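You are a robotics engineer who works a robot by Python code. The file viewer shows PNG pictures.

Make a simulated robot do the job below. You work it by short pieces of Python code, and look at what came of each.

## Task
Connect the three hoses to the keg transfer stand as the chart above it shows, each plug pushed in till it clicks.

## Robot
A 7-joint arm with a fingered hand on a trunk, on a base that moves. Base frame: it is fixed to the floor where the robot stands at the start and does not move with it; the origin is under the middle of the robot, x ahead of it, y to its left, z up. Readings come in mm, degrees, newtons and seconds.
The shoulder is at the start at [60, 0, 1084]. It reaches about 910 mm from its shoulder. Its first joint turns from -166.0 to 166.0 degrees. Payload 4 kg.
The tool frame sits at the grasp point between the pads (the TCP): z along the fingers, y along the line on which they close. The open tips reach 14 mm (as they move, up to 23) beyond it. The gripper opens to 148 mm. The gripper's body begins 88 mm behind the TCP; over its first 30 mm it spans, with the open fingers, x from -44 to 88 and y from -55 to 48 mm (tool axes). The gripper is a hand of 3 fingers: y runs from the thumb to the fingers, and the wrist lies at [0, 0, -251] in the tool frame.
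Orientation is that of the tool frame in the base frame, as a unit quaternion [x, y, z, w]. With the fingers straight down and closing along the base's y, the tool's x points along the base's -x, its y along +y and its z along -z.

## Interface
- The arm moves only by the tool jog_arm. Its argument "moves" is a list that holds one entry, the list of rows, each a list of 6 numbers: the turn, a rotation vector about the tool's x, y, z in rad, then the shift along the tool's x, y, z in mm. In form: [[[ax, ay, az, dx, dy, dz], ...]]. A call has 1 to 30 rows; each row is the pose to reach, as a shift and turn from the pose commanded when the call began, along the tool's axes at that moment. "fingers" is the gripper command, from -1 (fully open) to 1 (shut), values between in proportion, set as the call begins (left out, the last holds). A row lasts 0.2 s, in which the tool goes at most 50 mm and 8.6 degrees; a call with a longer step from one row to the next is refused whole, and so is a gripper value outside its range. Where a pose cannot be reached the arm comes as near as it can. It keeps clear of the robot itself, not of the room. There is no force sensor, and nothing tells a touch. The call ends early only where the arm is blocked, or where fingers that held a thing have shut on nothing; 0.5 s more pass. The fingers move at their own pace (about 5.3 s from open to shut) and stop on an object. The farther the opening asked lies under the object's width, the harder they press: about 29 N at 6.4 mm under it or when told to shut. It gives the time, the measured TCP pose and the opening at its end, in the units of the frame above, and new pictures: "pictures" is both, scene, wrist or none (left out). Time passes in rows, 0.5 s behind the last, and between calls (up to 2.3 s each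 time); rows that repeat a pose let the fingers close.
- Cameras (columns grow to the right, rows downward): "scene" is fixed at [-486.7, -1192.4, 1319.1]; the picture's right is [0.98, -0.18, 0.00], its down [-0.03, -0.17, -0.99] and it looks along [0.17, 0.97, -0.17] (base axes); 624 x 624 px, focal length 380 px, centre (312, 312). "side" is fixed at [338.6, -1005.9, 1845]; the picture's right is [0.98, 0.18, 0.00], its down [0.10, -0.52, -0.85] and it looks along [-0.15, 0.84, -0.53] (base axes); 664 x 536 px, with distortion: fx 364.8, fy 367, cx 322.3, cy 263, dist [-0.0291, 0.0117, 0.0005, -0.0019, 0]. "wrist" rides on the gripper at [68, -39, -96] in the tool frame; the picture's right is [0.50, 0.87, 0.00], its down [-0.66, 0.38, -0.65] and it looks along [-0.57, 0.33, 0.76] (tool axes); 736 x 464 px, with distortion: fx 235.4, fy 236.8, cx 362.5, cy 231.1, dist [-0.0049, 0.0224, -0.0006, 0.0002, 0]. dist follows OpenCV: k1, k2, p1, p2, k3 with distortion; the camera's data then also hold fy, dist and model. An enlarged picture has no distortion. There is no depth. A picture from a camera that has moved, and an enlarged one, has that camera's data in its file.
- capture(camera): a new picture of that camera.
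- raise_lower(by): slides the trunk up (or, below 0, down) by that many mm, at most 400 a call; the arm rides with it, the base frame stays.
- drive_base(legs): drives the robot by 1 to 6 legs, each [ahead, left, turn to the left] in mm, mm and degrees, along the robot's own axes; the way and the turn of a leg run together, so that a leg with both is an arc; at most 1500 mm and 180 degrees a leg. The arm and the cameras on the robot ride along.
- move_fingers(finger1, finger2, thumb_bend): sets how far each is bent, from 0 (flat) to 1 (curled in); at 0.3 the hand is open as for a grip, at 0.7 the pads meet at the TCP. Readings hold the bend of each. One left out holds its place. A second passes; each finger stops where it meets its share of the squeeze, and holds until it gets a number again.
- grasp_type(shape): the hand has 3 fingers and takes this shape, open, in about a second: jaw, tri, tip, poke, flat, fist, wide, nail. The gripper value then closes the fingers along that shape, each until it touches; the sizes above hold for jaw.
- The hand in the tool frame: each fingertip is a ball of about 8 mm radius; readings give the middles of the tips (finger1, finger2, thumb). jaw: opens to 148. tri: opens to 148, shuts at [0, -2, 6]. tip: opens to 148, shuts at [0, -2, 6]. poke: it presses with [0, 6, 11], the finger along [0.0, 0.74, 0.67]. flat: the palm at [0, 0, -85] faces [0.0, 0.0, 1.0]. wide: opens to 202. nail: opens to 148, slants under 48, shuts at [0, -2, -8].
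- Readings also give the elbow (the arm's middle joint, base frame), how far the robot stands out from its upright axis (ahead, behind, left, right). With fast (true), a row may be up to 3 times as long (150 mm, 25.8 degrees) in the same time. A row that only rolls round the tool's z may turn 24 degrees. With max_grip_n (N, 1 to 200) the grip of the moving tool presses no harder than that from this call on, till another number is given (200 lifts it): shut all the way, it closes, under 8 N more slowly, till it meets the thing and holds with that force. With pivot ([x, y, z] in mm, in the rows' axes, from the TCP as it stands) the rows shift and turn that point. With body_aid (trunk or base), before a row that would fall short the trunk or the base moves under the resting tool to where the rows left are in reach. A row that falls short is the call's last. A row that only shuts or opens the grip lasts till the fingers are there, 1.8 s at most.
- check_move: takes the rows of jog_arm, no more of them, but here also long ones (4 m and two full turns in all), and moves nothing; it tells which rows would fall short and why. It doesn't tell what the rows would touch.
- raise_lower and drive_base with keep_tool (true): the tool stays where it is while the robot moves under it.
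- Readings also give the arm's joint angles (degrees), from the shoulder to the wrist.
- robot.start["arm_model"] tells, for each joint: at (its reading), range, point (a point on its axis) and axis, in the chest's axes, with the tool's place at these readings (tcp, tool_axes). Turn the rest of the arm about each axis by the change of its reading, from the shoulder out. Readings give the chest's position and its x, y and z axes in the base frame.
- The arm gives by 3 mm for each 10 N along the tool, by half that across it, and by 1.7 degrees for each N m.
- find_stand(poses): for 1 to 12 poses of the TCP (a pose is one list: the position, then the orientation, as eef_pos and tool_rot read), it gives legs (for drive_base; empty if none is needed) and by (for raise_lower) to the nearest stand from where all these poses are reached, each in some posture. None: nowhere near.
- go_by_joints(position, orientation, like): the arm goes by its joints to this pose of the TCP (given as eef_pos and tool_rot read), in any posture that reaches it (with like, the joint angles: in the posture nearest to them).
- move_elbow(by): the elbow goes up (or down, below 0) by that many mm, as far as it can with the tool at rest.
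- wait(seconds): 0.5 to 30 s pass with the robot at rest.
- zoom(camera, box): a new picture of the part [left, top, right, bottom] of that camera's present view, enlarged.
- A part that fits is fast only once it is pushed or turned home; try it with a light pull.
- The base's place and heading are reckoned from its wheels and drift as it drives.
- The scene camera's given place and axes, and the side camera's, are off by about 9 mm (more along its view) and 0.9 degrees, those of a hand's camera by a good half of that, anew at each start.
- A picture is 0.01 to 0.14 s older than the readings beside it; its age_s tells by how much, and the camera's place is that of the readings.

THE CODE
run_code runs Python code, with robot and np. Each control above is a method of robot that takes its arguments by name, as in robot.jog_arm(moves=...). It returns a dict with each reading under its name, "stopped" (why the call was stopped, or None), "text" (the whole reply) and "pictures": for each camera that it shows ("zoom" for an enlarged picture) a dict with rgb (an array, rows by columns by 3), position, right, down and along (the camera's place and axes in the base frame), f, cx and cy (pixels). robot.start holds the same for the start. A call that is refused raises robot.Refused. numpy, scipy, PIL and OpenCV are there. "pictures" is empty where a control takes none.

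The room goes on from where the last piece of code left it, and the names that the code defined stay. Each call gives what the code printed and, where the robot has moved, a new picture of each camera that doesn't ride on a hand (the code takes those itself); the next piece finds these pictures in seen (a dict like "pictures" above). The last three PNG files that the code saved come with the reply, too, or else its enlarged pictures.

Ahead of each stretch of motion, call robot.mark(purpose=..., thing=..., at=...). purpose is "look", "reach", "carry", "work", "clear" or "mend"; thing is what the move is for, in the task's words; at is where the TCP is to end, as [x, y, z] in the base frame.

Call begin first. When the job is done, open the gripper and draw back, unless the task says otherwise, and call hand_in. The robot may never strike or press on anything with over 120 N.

Request:
begin()

```text
The code runs in /workdir/runs/start0.
clock: 0.0
eef_pos: [348.3, -69.9, 1199.3]
tool_rot: [0.0, 1.0, -0.001, 0.0]
opening: 147.7
shape: jaw
bend: [0.3, 0.3, 0.3]
fingertips: [[71.2, 41.1, 6.3], [-71.5, 40.8, 6.5], [0.2, -81.7, 5.4]]
joint angles: [16.5, -10.8, 2.4, 102.0, 0.4, 88.8, -104.2]
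elbow: [35.6, 9.2, 1422.0]
trunk travel left (down, up): [-519.0, 71.0]
robot x, y, heading: [3.1, 1.6, -0.1]
stands out: [431.0, 285.0, 338.0, 261.0]
chest position: [-0.1, -0.6, 1083.5]
chest axes: [[1.0, 0.0, 0.0], [0.0, 1.0, -0.0001], [0.0, 0.0001, 1.0]]
at 0 s; pictures: scene, side
```

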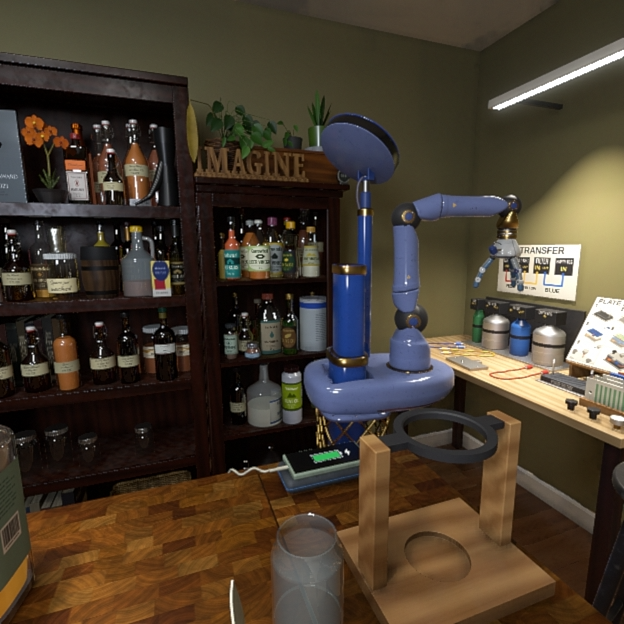

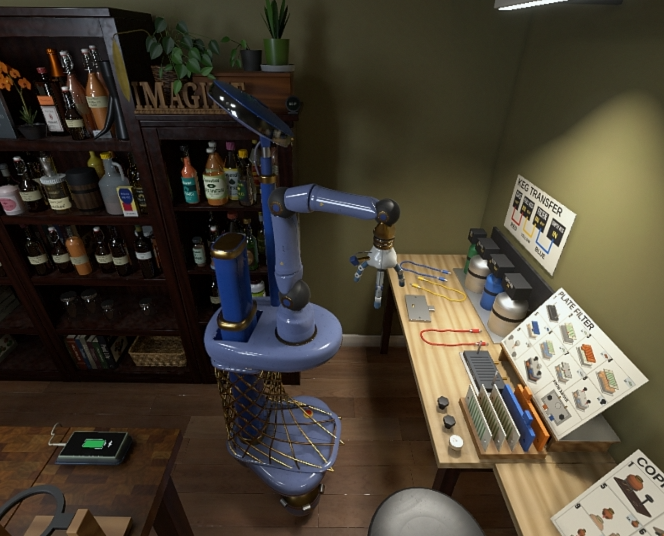

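```python
from PIL import Image
import json
def save(p,name,scale=1):
    im=Image.fromarray(np.asarray(p['rgb']).astype(np.uint8))
    if scale!=1: im=im.resize((int(im.width*scale),int(im.height*scale)),Image.LANCZOS)
    im.save(name)
print({k:v for k,v in robot.start.items() if k not in('pictures',)})
z1=robot.zoom(camera='side',box=[480,165,600,285]); save(z1['pictures']['zoom'],'a.png')
z2=robot.zoom(camera='side',box=[385,220,545,380]); save(z2['pictures']['zoom'],'b.png')
z3=robot.zoom(camera='scene',box=[430,230,600,400]); save(z3['pictures']['zoom'],'c.png')
print(z1['text']); print({k:v for k,v in z1['pictures']['zoom'].items() if k!='rgb'}, z1['pictures']['zoom']['rgb'].shape)
```

```text
{'stopped': None, 'text': 'clock: 0.0\neef_pos: [348.3, -69.9, 1199.3]\ntool_rot: [0.0, 1.0, -0.001, 0.0]\nopening: 147.7\nshape: jaw\nbend: [0.3, 0.3, 0.3]\nfingertips: [[71.2, 41.1, 6.3], [-71.5, 40.8, 6.5], [0.2, -81.7, 5.4]]\njoint angles: [16.5, -10.8, 2.4, 102.0, 0.4, 88.8, -104.2]\nelbow: [35.6, 9.2, 1422.0]\ntrunk travel left (down, up): [-519.0, 71.0]\nrobot x, y, heading: [3.1, 1.6, -0.1]\nstands out: [431.0, 285.0, 338.0, 261.0]\nchest position: [-0.1, -0.6, 1083.5]\nchest axes: [[1.0, 0.0, 0.0], [0.0, 1.0, -0.0001], [0.0, 0.0001, 1.0]]', 'clock': 0.0, 'eef_pos': [348.3, -69.9, 1199.3], 'tool_rot': [0.0, 1.0, -0.001, 0.0], 'opening': 147.7, 'shape': 'jaw', 'bend': [0.3, 0.3, 0.3], 'fingertips': [[71.2, 41.1, 6.3], [-71.5, 40.8, 6.5], [0.2, -81.7, 5.4]], 'joint angles': [16.5, -10.8, 2.4, 102.0, 0.4, 88.8, -104.2], 'elbow': [35.6, 9.2, 1422.0], 'trunk travel left (down, up)': [-519.0, 71.0], 'robot x, y, heading': [3.1, 1.6, -0.1], 'stands out': [431.0, 285.0, 338.0, 261.0], 'chest position': [-0.1, -0.6, 1083.5], 'chest axes': [[1.0, 0.0, 0.0], [0.0, 1.0, -0.0001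], [0.0, 0.0001, 1.0]], 'arm_model': {'at': [16.5, -10.8, 2.36, 102.0, 0.44, 88.81, -104.18], 'range': [[-164.0, 164.0], [-84.0, 118.0], [-147.0, 147.0], [2.0, 147.0], [-164.0, 164.0], [-115.0, 115.0], [-172.0, 172.0]], 'point': [[60.0, 0.0, -161.7], [60.0, -0.1, 0.2], [41.9, 5.3, 99.4], [34.3, 9.1, 337.7], [135.4, -16.2, 372.0], [348.6, -70.1, 367.4], [348.6, -70.1, 297.4]], 'axis': [[0.0, 0.0001, -1.0], [0.284, 0.9588, 0.0], [-0.1797, 0.0532, 0.9823], [0.245, 0.9695, -0.0077], [0.9693, -0.2451, -0.021], [0.2451, 0.9695, 0.0], [-0.0002, 0.0001, -1.0]], 'slides': [False, False, False, False, False, False, False], 'tcp': [348.5, -70.0, 116.7], 'tool_axes': [[-1.0, 0.0001, 0.0002], [0.0001, 1.0, 0.0001], [-0.0002, 0.0001, -1.0]]}}
4.42 times; it has an f, cx and cy of its own
{'position': array([  338.6, -1005.9,  1845. ]), 'right': array([0.9834, 0.1816, 0.    ]), 'down': array([ 0.0955, -0.5172, -0.8505]), 'along': array([-0.1545,  0.8364, -0.526 ]), 'f': 1611.2, 'cx': -644.4, 'cy': 438.4, 'age_s': 0.049} (536, 664, 3)
at 0 s; pictures: a.png, b.png, c.png
```

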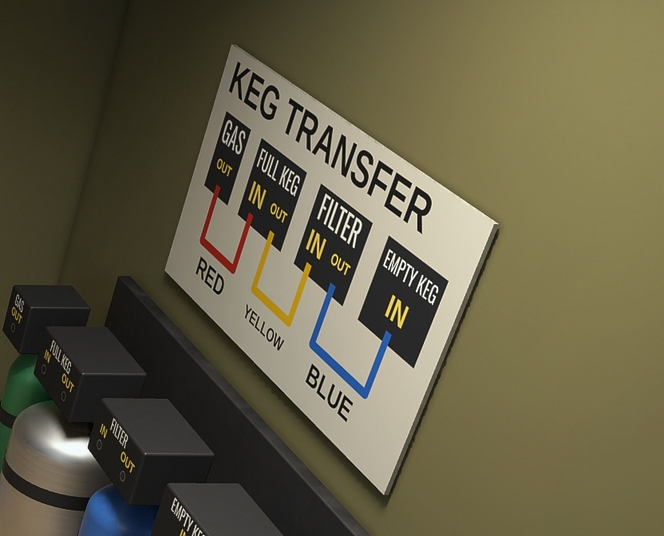

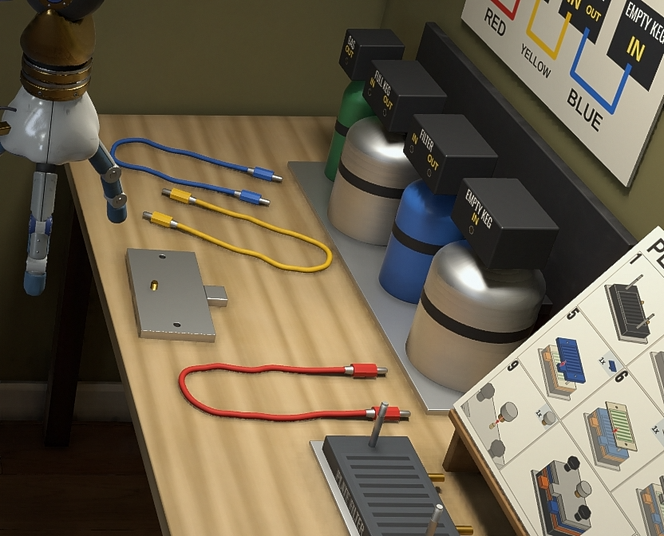

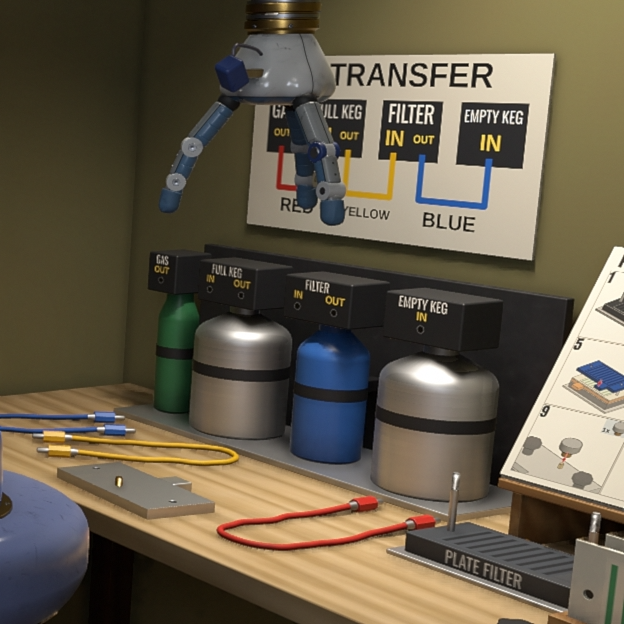

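```python
Z={}
def zoom(cam,box,name,scale=1):
    z=robot.zoom(camera=cam,box=box)['pictures']['zoom']; Z[name]=z; save(z,name+'.png',scale); return z
zoom('scene',[465,290,565,390],'sc_ports',1.5)
zoom('side',[455,220,535,300],'sd_ports',1.5)
w=robot.capture(camera='wrist')['pictures']['wrist']; save(w,'w0.png',1.5); print({k:v for k,v in w.items() if k!='rgb'})
```

```text
{'position': array([ 280.7, -108.2, 1296.5]), 'right': array([-0.4992,  0.8665,  0.001 ]), 'down': array([0.6565, 0.3774, 0.6531]), 'along': array([ 0.5655,  0.3267, -0.7572]), 'f': 235.4, 'cx': 362.5, 'cy': 231.1, 'fy': 236.8, 'dist': array([-0.0049,  0.0224, -0.0006,  0.0002,  0.    ]), 'model': 'radial', 'age_s': 0.026}
at 0 s; pictures: sc_ports.png, sd_ports.png, w0.png
```

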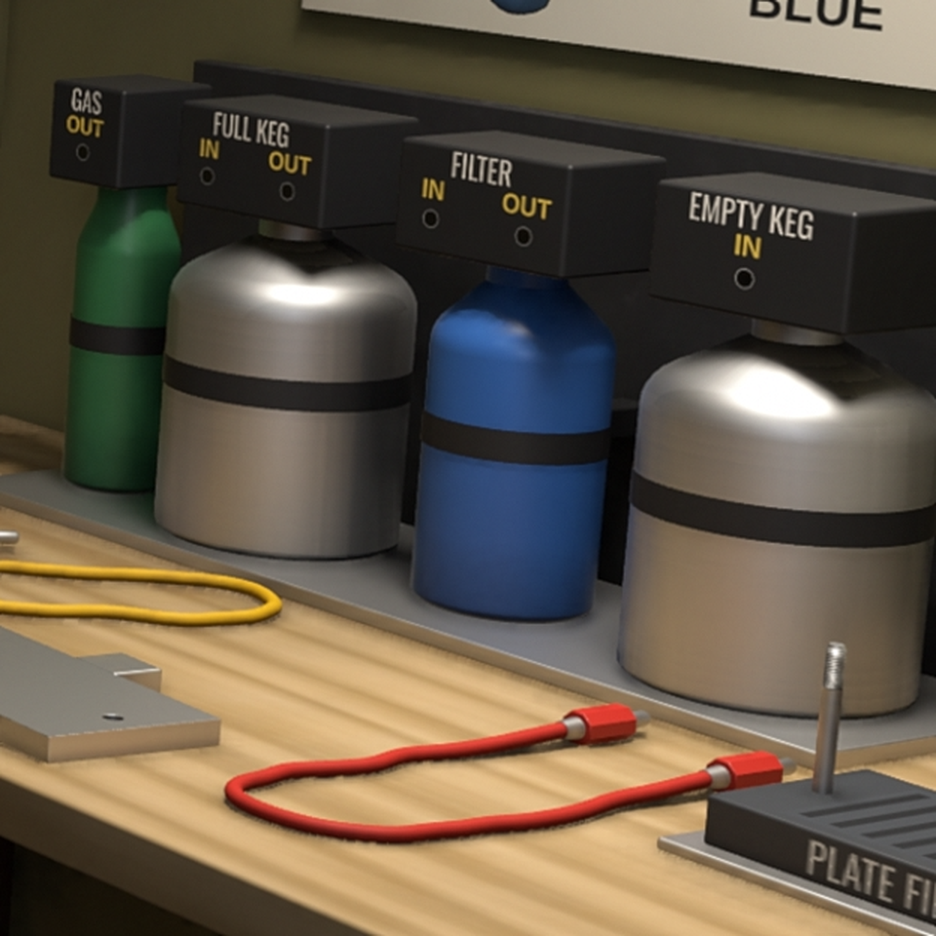

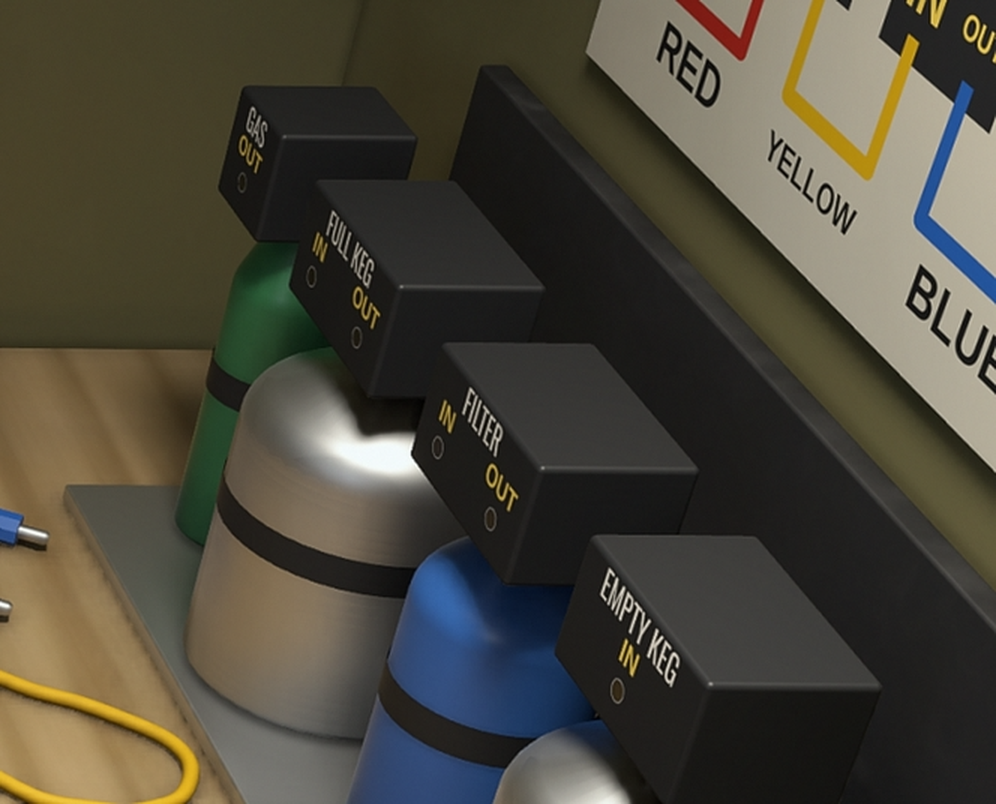

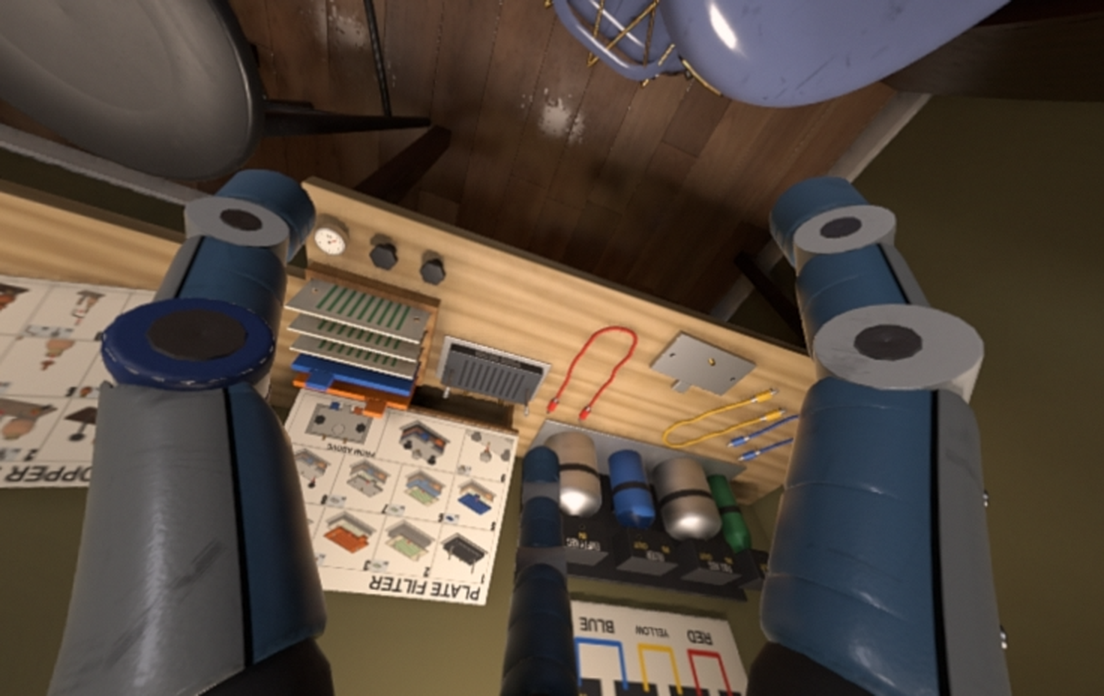

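```python
zoom('side',[395,248,475,312],'sd_by',1.5)
zoom('side',[415,305,495,369],'sd_red',1.5)
zoom('scene',[410,305,514,409],'sc_by',1.5)
```

```text
at 0 s; pictures: sd_by.png, sd_red.png, sc_by.png
```

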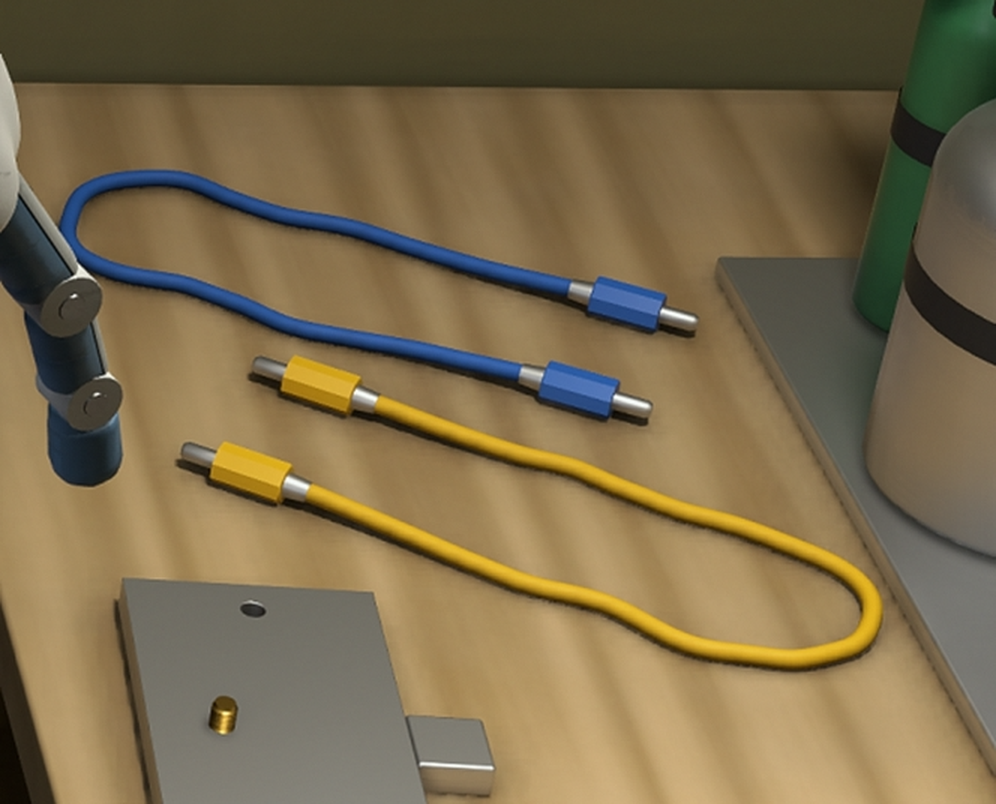

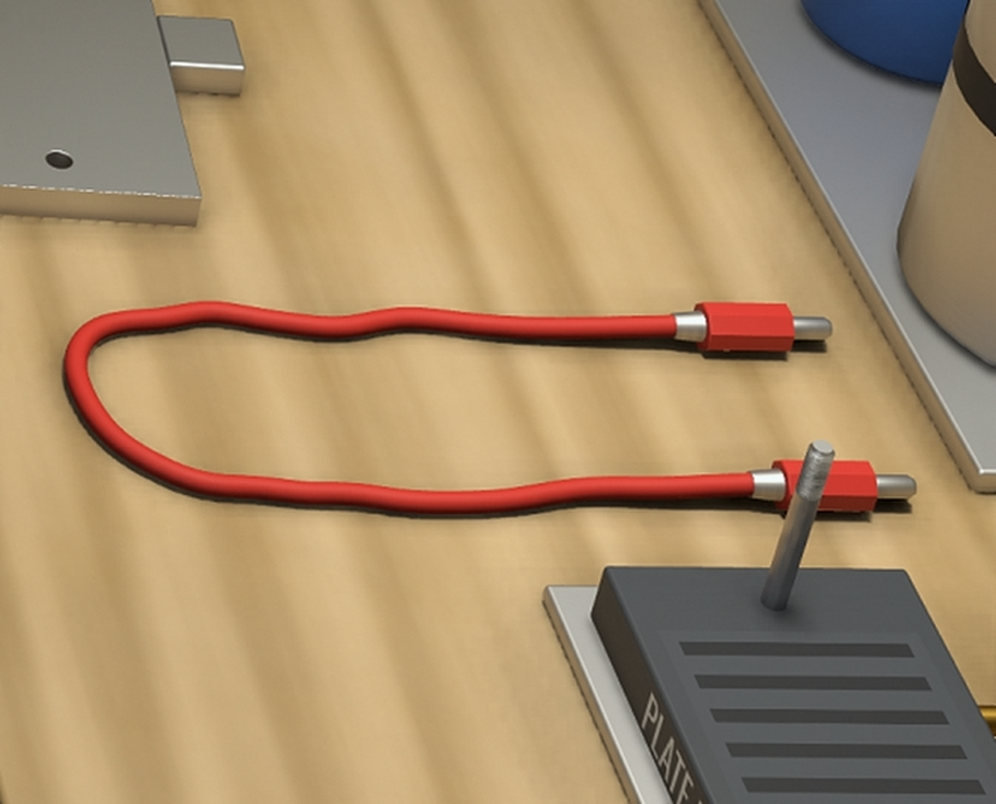

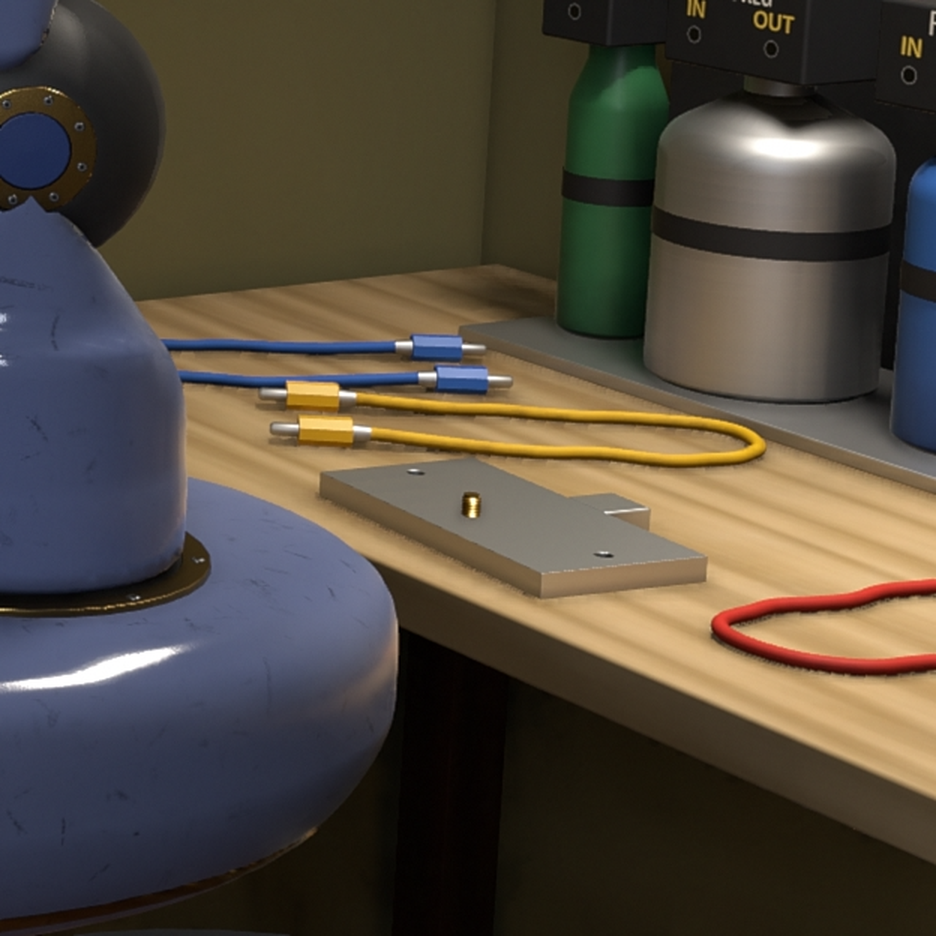

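```python
zoom('wrist',[340,260,540,400],'w_ports',1.5)
zoom('wrist',[420,210,545,320],'w_by',1.5)
zoom('wrist',[290,200,440,300],'w_red',1.5)
for k in Z: print(k,{kk:v for kk,v in Z[k].items() if kk!='rgb'},Z[k]['rgb'].shape)
```

```text
sc_ports {'position': array([ -486.7, -1192.4,  1319.1]), 'right': array([ 0.9842, -0.1769,  0.    ]), 'down': array([-0.03  , -0.1671, -0.9855]), 'along': array([ 0.1743,  0.97  , -0.1698]), 'f': 2374.4, 'cx': -954.7, 'cy': 137.3, 'age_s': 0.051} (624, 624, 3)
sd_ports {'position': array([  338.6, -1005.9,  1845. ]), 'right': array([0.9834, 0.1816, 0.    ]), 'down': array([ 0.0955, -0.5172, -0.8505]), 'along': array([-0.1545,  0.8364, -0.526 ]), 'f': 2434.6, 'cx': -832.2, 'cy': 288.7, 'age_s': 0.049} (536, 664, 3)
sd_by {'position': array([  338.6, -1005.9,  1845. ]), 'right': array([0.9834, 0.1816, 0.    ]), 'down': array([ 0.0955, -0.5172, -0.8505]), 'along': array([-0.1545,  0.8364, -0.526 ]), 'f': 2992.2, 'cx': -597.9, 'cy': 128.9, 'age_s': 0.049} (536, 664, 3)
sd_red {'position': array([  338.6, -1005.9,  1845. ]), 'right': array([0.9834, 0.1816, 0.    ]), 'down': array([ 0.0955, -0.5172, -0.8505]), 'along': array([-0.1545,  0.8364, -0.526 ]), 'f': 2970.4, 'cx': -757.4, 'cy': -335.1, 'age_s': 0.049} (536, 664, 3)
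sc_by {'position': array([ -486.7, -1192.4,  1319.1]), 'right': array([ 0.9842, -0.1769,  0.    ]), 'down': array([-0.03  , -0.1671, -0.9855]), 'along': array([ 0.1743,  0.97  , -0.1698]), 'f': 2283.0, 'cx': -588.0, 'cy': 42.0, 'age_s': 0.051} (624, 624, 3)
w_ports {'position': array([ 280.7, -108.2, 1296.5]), 'right': array([-0.4992,  0.8665,  0.001 ]), 'down': array([0.6565, 0.3774, 0.6531]), 'along': array([ 0.5655,  0.3267, -0.7572]), 'f': 780.8, 'cx': 112.3, 'cy': -95.1, 'age_s': 0.026} (461, 736, 3)
w_by {'position': array([ 280.7, -108.2, 1296.5]), 'right': array([-0.4992,  0.8665,  0.001 ]), 'down': array([0.6565, 0.3774, 0.6531]), 'along': array([ 0.5655,  0.3267, -0.7572]), 'f': 991.5, 'cx': -135.3, 'cy': 88.1, 'age_s': 0.026} (461, 736, 3)
w_red {'position': array([ 280.7, -108.2, 1296.5]), 'right': array([-0.4992,  0.8665,  0.001 ]), 'down': array([0.6565, 0.3774, 0.6531]), 'along': array([ 0.5655,  0.3267, -0.7572]), 'f': 1091.0, 'cx': 356.5, 'cy': 143.1, 'age_s': 0.026} (461, 736, 3)
at 0 s; pictures: w_ports.png, w_by.png, w_red.png
```

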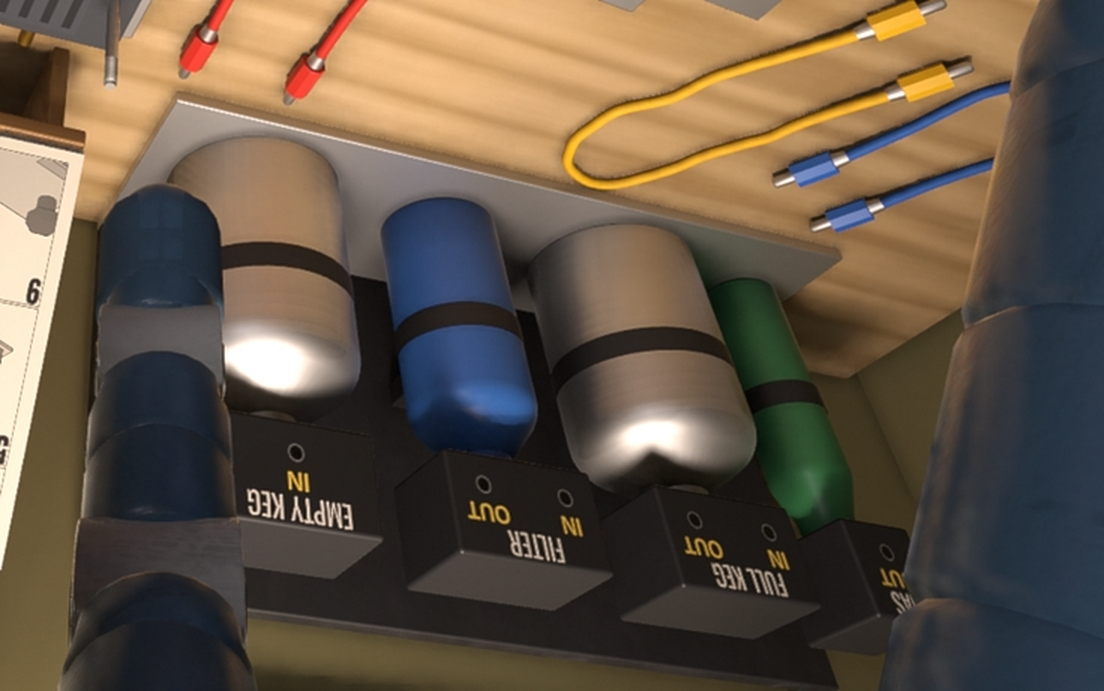

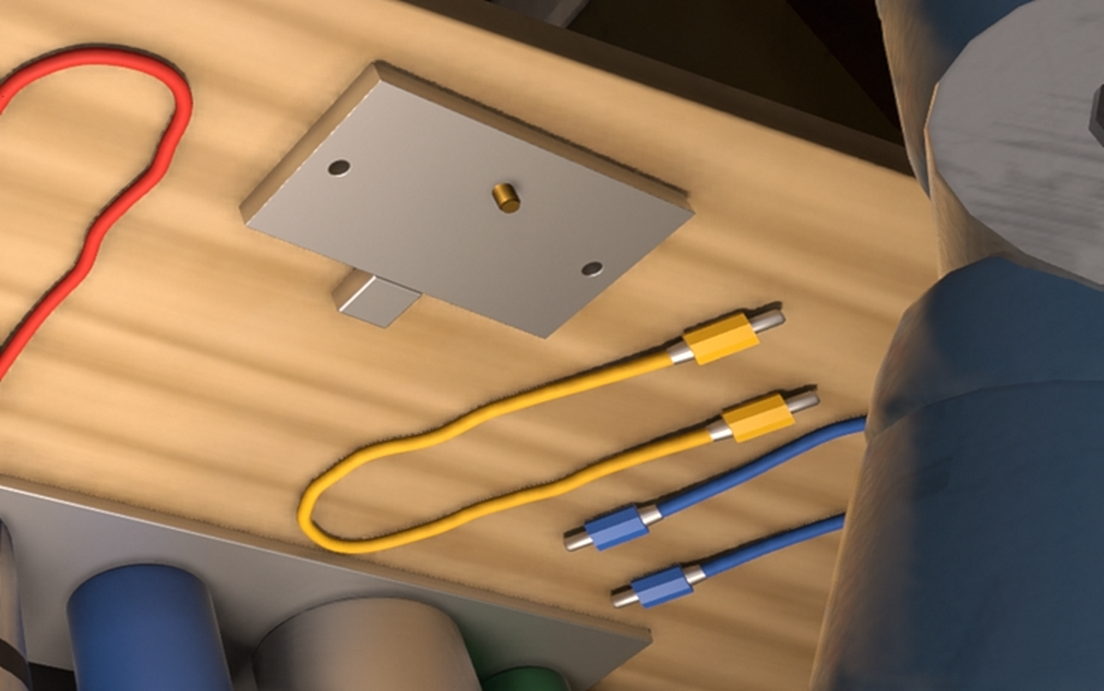

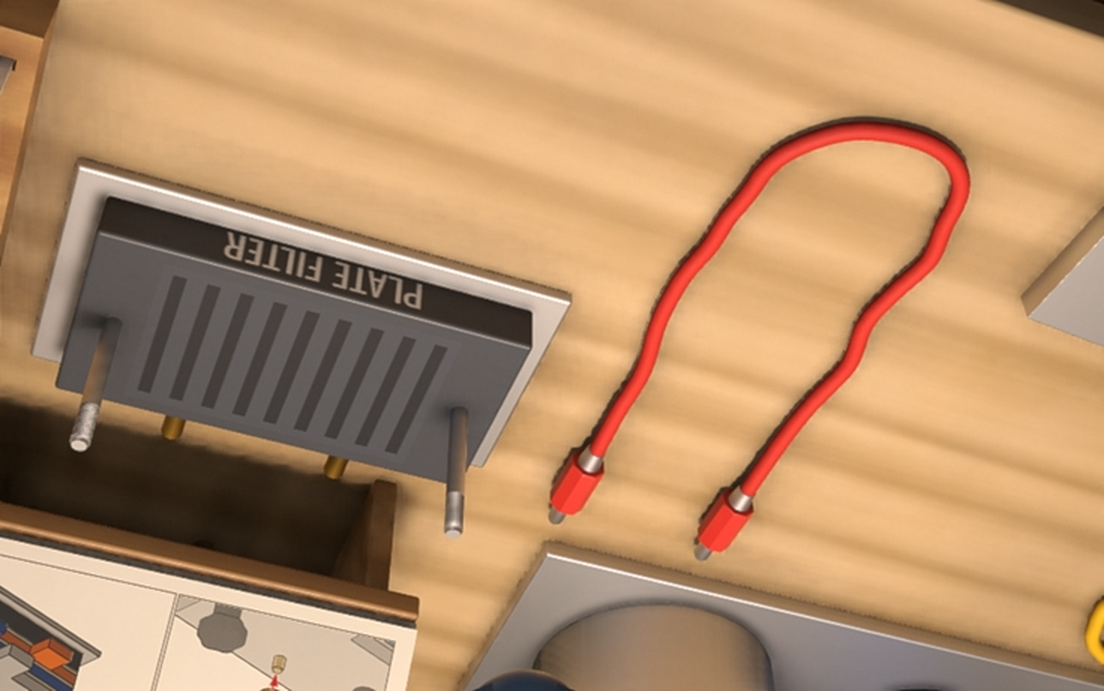

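```python
from scipy.spatial.transform import Rotation as Rot
from scipy.optimize import least_squares
np.set_printoptions(precision=2,suppress=True,linewidth=160)
def camR(c):
    M=np.array([c['right'],c['down'],c['along']],float).T
    u,s,vt=np.linalg.svd(M); return u@vt
def ray(c,uv):
    d=camR(c)@np.array([(uv[0]-c['cx'])/c['f'],(uv[1]-c['cy'])/c.get('fy',c['f']),1]); return np.array(c['position'],float),d/np.linalg.norm(d)
def tri(rays):
    A=np.zeros((3,3));b=np.zeros(3)
    for o,d in rays:
        P=np.eye(3)-np.outer(d,d);A+=P;b+=P@o
    x=np.linalg.solve(A,b);return x,[np.linalg.norm(np.cross(x-o,d)) for o,d in rays]
obs={
'gas':{'sc_ports':(82.5,152),'sd_ports':(242,182.5),'w_ports':(886.5,551.5)},
'fkin':{'sc_ports':(207,176),'sd_ports':(311.5,276.5),'w_ports':(768.5,532)},
'fkout':{'sc_ports':(287.5,191),'sd_ports':(357,337),'w_ports':(695,520)},
'fin':{'sc_ports':(430.5,218),'sd_ports':(437.5,447.5),'w_ports':(565.5,497.5)},
'fout':{'sc_ports':(523.5,236),'sd_ports':(490,518.5),'w_ports':(483.5,484)},
'ekin':{'sc_ports':(744.5,278.5),'sd_ports':(617.5,691),'w_ports':(296,452.5)},
'b1tip':{'sd_by':(697,323),'sc_by':(486,348.5),'w_by':(612,601)},
'b1tail':{'sd_by':(570,289),'sc_by':(396,347),'w_by':(703,571)},
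'b2tip':{'sd_by':(653,409),'sc_by':(513,382),'w_by':(565,543)},
'b2tail':{'sd_by':(520,374),'sc_by':(418,379),'w_by':(659,511)},
'y1tip':{'sd_by':(252,364),'sc_by':(259,394),'w_by':(819,397)},
'y1tail':{'sd_by':(376,404),'sc_by':(357,398.5),'w_by':(711,434)},
'y2tip':{'sd_by':(181,450),'sc_by':(270,428.5),'w_by':(784,316)},
'y2tail':{'sd_by':(308,492),'sc_by':(371,434),'w_by':(671,357)},
'r1tip':{'sd_red':(832,327.5),'sc_ports':(651,716),'w_red':(701,557)},
'r1tail':{'sd_red':(675,327),'sc_ports':(565,729),'w_red':(744,492)},
'r2tip':{'sd_red':(917,486),'sc_ports':(796,765),'w_red':(555,521)},
'r2tail':{'sd_red':(752,485),'sc_ports':(709,778),'w_red':(594,454)},
'h1':{'sd_by':(253,609),'sc_by':(415,471.5),'w_by':(592,269)},
'h2':{'sd_red':(59.5,159),'sc_by':(603.5,554),'w_by':(339,167.5)},
'pc1':{'sd_by':(123,578),'sc_by':(321,472),'w_by':(694,212)},
'pc2':{'sd_by':(374,593),'sc_by':(476,459),'w_by':(545,338)},
'pc3':{'sd_red':(201,198),'sc_by':(707,557),'w_by':(247,225)},
'base1':{'sd_by':(720,258),'sc_by':(460,325),'w_by':(651,640)},
'base2':{'sd_red':(979,471),'sc_ports':(815,753),'w_red':(548,555)},
'rod':{'sd_red':(822,447),'sc_ports':(836,645),'w_red':(453,532)},
'fb1':{'sd_ports':(541,468),'sc_ports':(575,167),'w_ports':(461,549)},
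'eb1':{'sd_ports':(709,685),'sc_ports':(857,217)},
}
cams={'sc':0,'sd':1,'w_':2}
names=list(obs)
X0=np.array([tri([ray(Z[k],np.array(uv)/1.5) for k,uv in obs[n].items()])[0] for n in names])
def proj(c,X,dp=np.zeros(3),dr=np.zeros(3)):
    R=camR(c)@Rot.from_rotvec(dr).as_matrix()
    p=(np.asarray(X)-np.array(c['position'])-camR(c)@dp)@R
    return np.stack([c['cx']+c['f']*p[...,0]/p[...,2],c['cy']+c.get('fy',c['f'])*p[...,1]/p[...,2]],-1)
def res(v):
    C=v[:18].reshape(3,6);X=v[18:].reshape(-1,3);r=[]
    for i,n in enumerate(names):
        for k,uv in obs[n].items():
            c=C[cams[k[:2]]]
            r+=list((proj(Z[k],X[i],c[:3],c[3:])-np.array(uv)/1.5)/(0.6 if i<6 or n[0]=='h' else 1.3))
    for j,(sp,sr) in enumerate([(6,.55),(6,.55),(3.2,.3)]):
        r+=list(C[j,:3]/sp)+list(C[j,3:]/np.radians(sr))
    r+=list((X[:6,2]-X[:6,2].mean())/0.2)
    r+=list((X[6:18,2]-X[6:18,2].mean())/1)
    return np.array(r)
s=least_squares(res,np.r_[np.zeros(18),X0.ravel()],x_scale='jac')
C0=s.x[:18].reshape(3,6);P0=dict(zip(names,s.x[18:].reshape(-1,3)))
print(s.cost,np.c_[C0[:,:3],np.degrees(C0[:,3:])])
for n,x in zip(names,X0): print(n,P0[n],x)
for k in 'b1 b2 y1 y2 r1 r2'.split():
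    d=P0[k+'tip']-P0[k+'tail'];print(k,np.linalg.norm(d),np.degrees(np.arctan2(d[1],d[0])))
d=P0['gas']-P0['ekin'];print(np.degrees(np.arctan2(d[1],d[0])),np.linalg.norm(np.diff([P0[n] for n in names[:6]],axis=0),axis=1))
print(s.fun)
```

```text
21.110961268779366 [[-2.12 -6.06  0.12  0.27 -0.09  0.32]
 [-2.98 -6.05  0.38  0.28  0.54 -0.26]
 [-1.86 -1.48  2.81  0.04  0.01 -0.46]]
gas [799.98 764.34 992.56] [778.73 722.19 997.46]
fkin [816.87 666.87 992.55] [796.82 630.56 996.52]
fkout [827.35 608.84 992.56] [808.12 575.98 995.94]
fin [843.72 510.78 992.54] [826.35 483.86 994.65]
fout [853.81 452.16 992.56] [837.64 428.41 993.93]
ekin [875.84 325.12 992.48] [862.75 308.04 991.88]
b1tip [742.65 748.15 778.48] [727.92 717.36 783.77]
b1tail [690.67 766.83 778.4 ] [677.59 736.89 783.09]
b2tip [715.62 674.78 777.93] [703.56 650.32 780.47]
b2tail [662.64 692.8  778.17] [651.75 668.4  780.85]
y1tip [549.07 679.52 778.21] [541.15 658.8  779.3 ]
y1tail [599.99 656.85 778.48] [590.79 634.67 780.54]
y2tip [517.15 607.18 778.12] [510.75 590.93 777.44]
y2tail [568.11 584.86 778.22] [560.85 567.85 778.01]
r1tip [822.31 299.9  778.3 ] [814.5  288.65 776.27]
r1tail [767.24 289.5  778.57] [760.5  278.99 776.13]
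r2tip [835.36 222.05 777.97] [828.81 212.8  774.69]
r2tail [780.13 211.77 778.55] [774.48 203.06 775.13]
h1 [541.29 491.23 783.09] [535.43 478.51 781.2 ]
h2 [554.91 337.38 782.9 ] [550.72 329.61 778.38]
pc1 [490.71 502.36 782.8 ] [485.56 490.49 780.31]
pc2 [589.55 511.9  782.31] [582.58 497.   781.4 ]
pc3 [605.45 326.25 781.69] [600.77 317.83 777.67]
base1 [758.93 803.81 779.87] [743.18 770.37 785.67]
base2 [857.33 232.89 778.91] [849.82 222.41 776.57]
rod [767.84 133.49 866.41] [762.43 125.53 862.42]
fb1 [ 859.6   428.25 1033.11] [ 843.35  405.27 1033.58]
eb1 [ 887.33  274.09 1031.81] [ 867.65  245.27 1029.46]
b1 55.23942452536761 -19.768231828793837
b2 55.9633907018799 -18.789480799574516
y1 55.73157549758103 155.9977801403226
y2 55.630558507662215 156.34482095124898
r1 56.04508865373168 10.695300295655555
r2 56.18171601892183 10.53698362801816
99.79981192031082 [ 98.93  58.97  99.43  59.48 128.93]
[ 0.32  0.49  0.05  0.04  0.47  0.07  0.23  0.    0.1   0.03  0.38 -0.27 -0.24 -0.01  0.16 -0.12 -0.2  -0.37  0.19  0.44 -0.17 -0.48 -0.22 -0.02  0.11 -0.01
  0.09  0.05  0.27 -0.25  0.84 -0.44 -0.4  -0.59  0.14 -0.34 -0.14  0.38  0.03  0.64  0.29  0.83  0.19  0.11 -0.32 -0.12 -0.06 -0.14 -0.58  0.82  0.02 -0.16
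  0.09  1.54  0.1  -0.    0.06 -0.35  0.07 -0.3   0.29 -0.46 -0.14 -0.42 -0.28 -0.83  0.31 -0.02 -0.81 -0.27 -0.51 -0.32  0.35 -0.52 -0.05 -0.48 -0.24 -0.94
  0.23  0.09 -0.48 -0.57 -0.27 -0.3   0.23 -0.02 -1.35  0.2  -1.25  0.37  0.38 -0.06 -0.05 -0.04  0.24 -0.63  0.06  0.03 -0.79 -0.15 -0.87  0.31  0.6  -0.23
 -0.2  -0.17  0.1  -1.07 -0.12 -0.26  0.73  0.47  0.42 -0.06 -0.5   0.3   0.06  0.2  -0.03  0.83 -0.1   0.39  0.06 -0.05  0.23  0.35 -0.02  0.21 -0.87 -0.34
 -0.67  0.3  -0.01 -0.12 -0.41  0.06 -0.47  0.11 -0.15  0.19  0.5   0.42  0.54  0.45 -0.13 -0.35  1.08 -0.05  0.79 -0.61 -0.39  0.21  0.47  0.14  0.35  0.53
  0.29  0.85 -1.17 -0.18 -0.57  0.84  0.27  0.59 -0.52 -0.56 -0.35 -1.01  0.02  0.49 -0.16  0.58 -0.5  -1.01  0.06  0.51  0.99 -0.47 -0.58 -0.46  0.88  0.12
  0.04 -1.54  0.08  0.04  0.1   0.01  0.07 -0.31  0.2   0.12 -0.35 -0.11 -0.08  0.2  -0.16 -0.06  0.01  0.28 -0.31  0.27]
at 0 s; pictures: none, as the robot has not moved
```

```python
zoom('scene',[460,215,545,300],'sc_hand',1.5)
zoom('side',[330,225,430,315],'sd_hand',1.5)
def corr(c,C):
    c=dict(c);R=camR(c);c['position']=np.array(c['position'])+R@C[:3];R=R@Rot.from_rotvec(C[3:]).as_matrix()
    c['right'],c['down'],c['along']=R.T;return c
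def onz(c,uv,z):
    o,d=ray(c,uv);return o+d*(z-o[2])/d[2]
c=corr(Z['sd_red'],C0[1])
pts=[(675,327),(560,328),(410,318),(330,326),(210,311),(110,324),(76,370),(110,438),(200,483),(350,493),(460,502),(600,488),(752,485)]
H=np.array([onz(c,np.array(p)/1.5,774) for p in pts]);print(H,np.linalg.norm(np.diff(H,axis=0),axis=1).sum())
for p in [(675,327),(703,327),(790,327),(832,327)]: print(onz(c,np.array(p)/1.5,778.3))
print('mm/px',np.dot(P0['r1tip']-c['position'],c['along'])/c['f']/1.5)
c=corr(Z['sd_by'],C0[1])
pts=[(376,404),(480,444),(570,467),(660,502),(740,525),(830,565),(872,612),(840,650),(780,658),(690,645),(600,599),(520,582),(308,492)]
H=np.array([onz(c,np.array(p)/1.5,774) for p in pts]);print(H,np.linalg.norm(np.diff(H,axis=0),axis=1).sum())
pts=[(570,289),(460,262),(350,227),(270,213),(180,180),(100,185),(68,225),(100,265),(190,286),(300,328),(400,346),(520,374)]
H=np.array([onz(c,np.array(p)/1.5,774) for p in pts]);print(H,np.linalg.norm(np.diff(H,axis=0),axis=1).sum())
print('table far edge',onz(c,np.array([20,84])/1.5,770),onz(c,np.array([890,91])/1.5,770),'front',onz(c,np.array([0,610])/1.5,770),onz(c,np.array([55,800])/1.5,770))
```

```text
[[768.81 294.89 774.  ]
 [728.23 286.69 774.  ]
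 [676.06 282.18 774.  ]
 [647.43 272.5  774.  ]
 [605.85 272.67 774.  ]
 [570.15 258.96 774.  ]
 [556.95 232.26 774.  ]
 [566.72 199.42 774.  ]
 [595.71 182.62 774.  ]
 [645.71 187.16 774.  ]
 [682.13 189.65 774.  ]
 [730.11 205.48 774.  ]
 [781.59 216.64 774.  ]] 491.27285547226006
[767.08 289.71 778.3 ]
[776.91 291.56 778.3 ]
[807.45 297.33 778.3 ]
[822.2  300.12 778.3 ]
mm/px 0.35536234997628285
[[600.84 663.72 774.  ]
 [642.35 641.03 774.  ]
 [678.25 630.65 774.  ]
 [712.62 611.46 774.  ]
 [743.29 600.71 774.  ]
 [775.81 578.6  774.  ]
 [787.73 548.5  774.  ]
 [771.3  519.88 774.  ]
 [747.1  509.98 774.  ]
 [713.02 512.08 774.  ]
 [680.98 536.96 774.  ]
 [650.25 542.78 774.  ]
 [568.85 591.21 774.  ]] 488.1013228723632
[[691.99 774.26 774.  ]
 [645.3  788.19 774.  ]
 [598.14 809.46 774.  ]
 [562.69 814.97 774.  ]
 [522.78 836.9  774.  ]
 [486.19 825.27 774.  ]
 [471.43 786.71 774.  ]
 [485.45 754.74 774.  ]
 [524.84 744.53 774.  ]
 [571.59 718.67 774.  ]
 [614.02 712.21 774.  ]
 [663.83 699.38 774.  ]] 484.9306082574085
table far edge [449.75 920.21 770.  ] [863.25 993.78 770.  ] front [443.66 489.59 770.  ] [465.15 371.79 770.  ]
at 0 s; pictures: sc_hand.png, sd_hand.png
```

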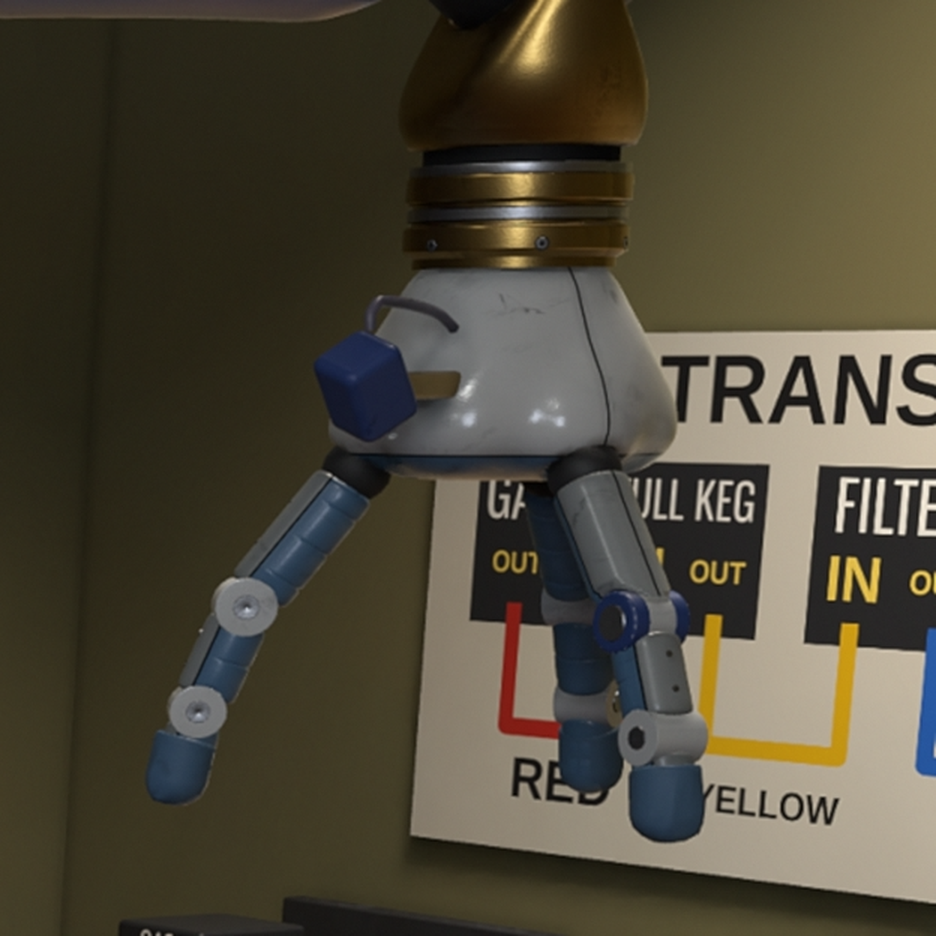

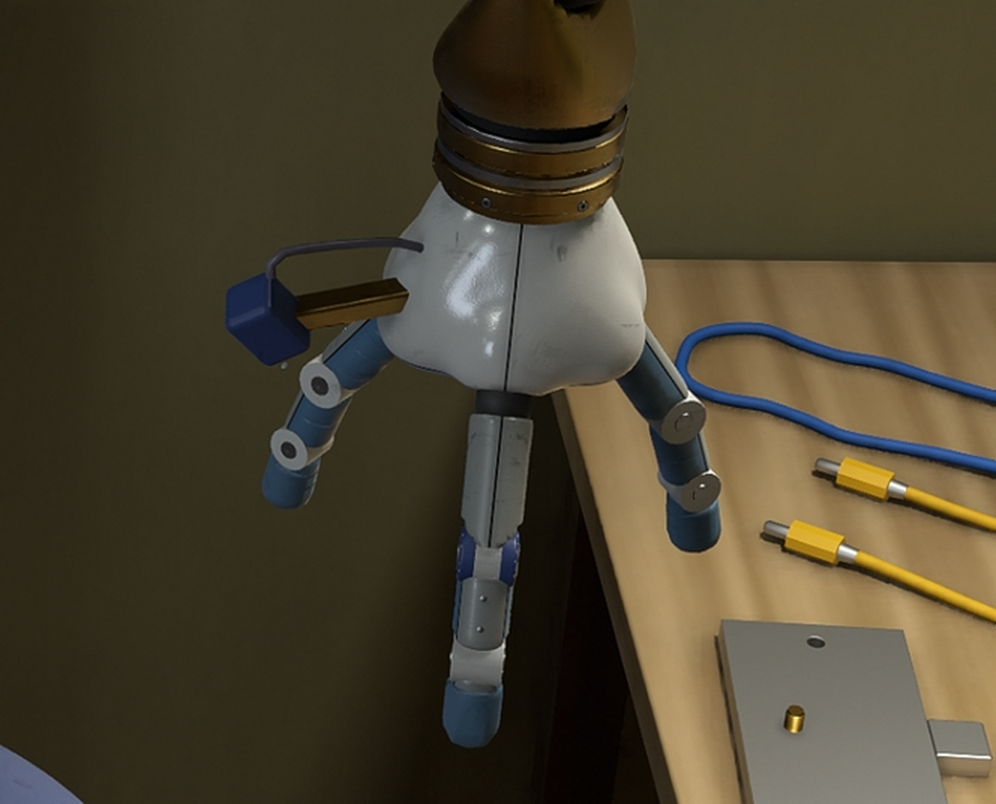

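```python
zoom('side',[170,290,470,532],'sd_base',1.5)
zoom('side',[150,40,450,300],'sd_top',1.5)
zoom('scene',[180,90,560,470],'sc_rob',1.5)
```

```text
at 0 s; pictures: sd_base.png, sd_top.png, sc_rob.png
```

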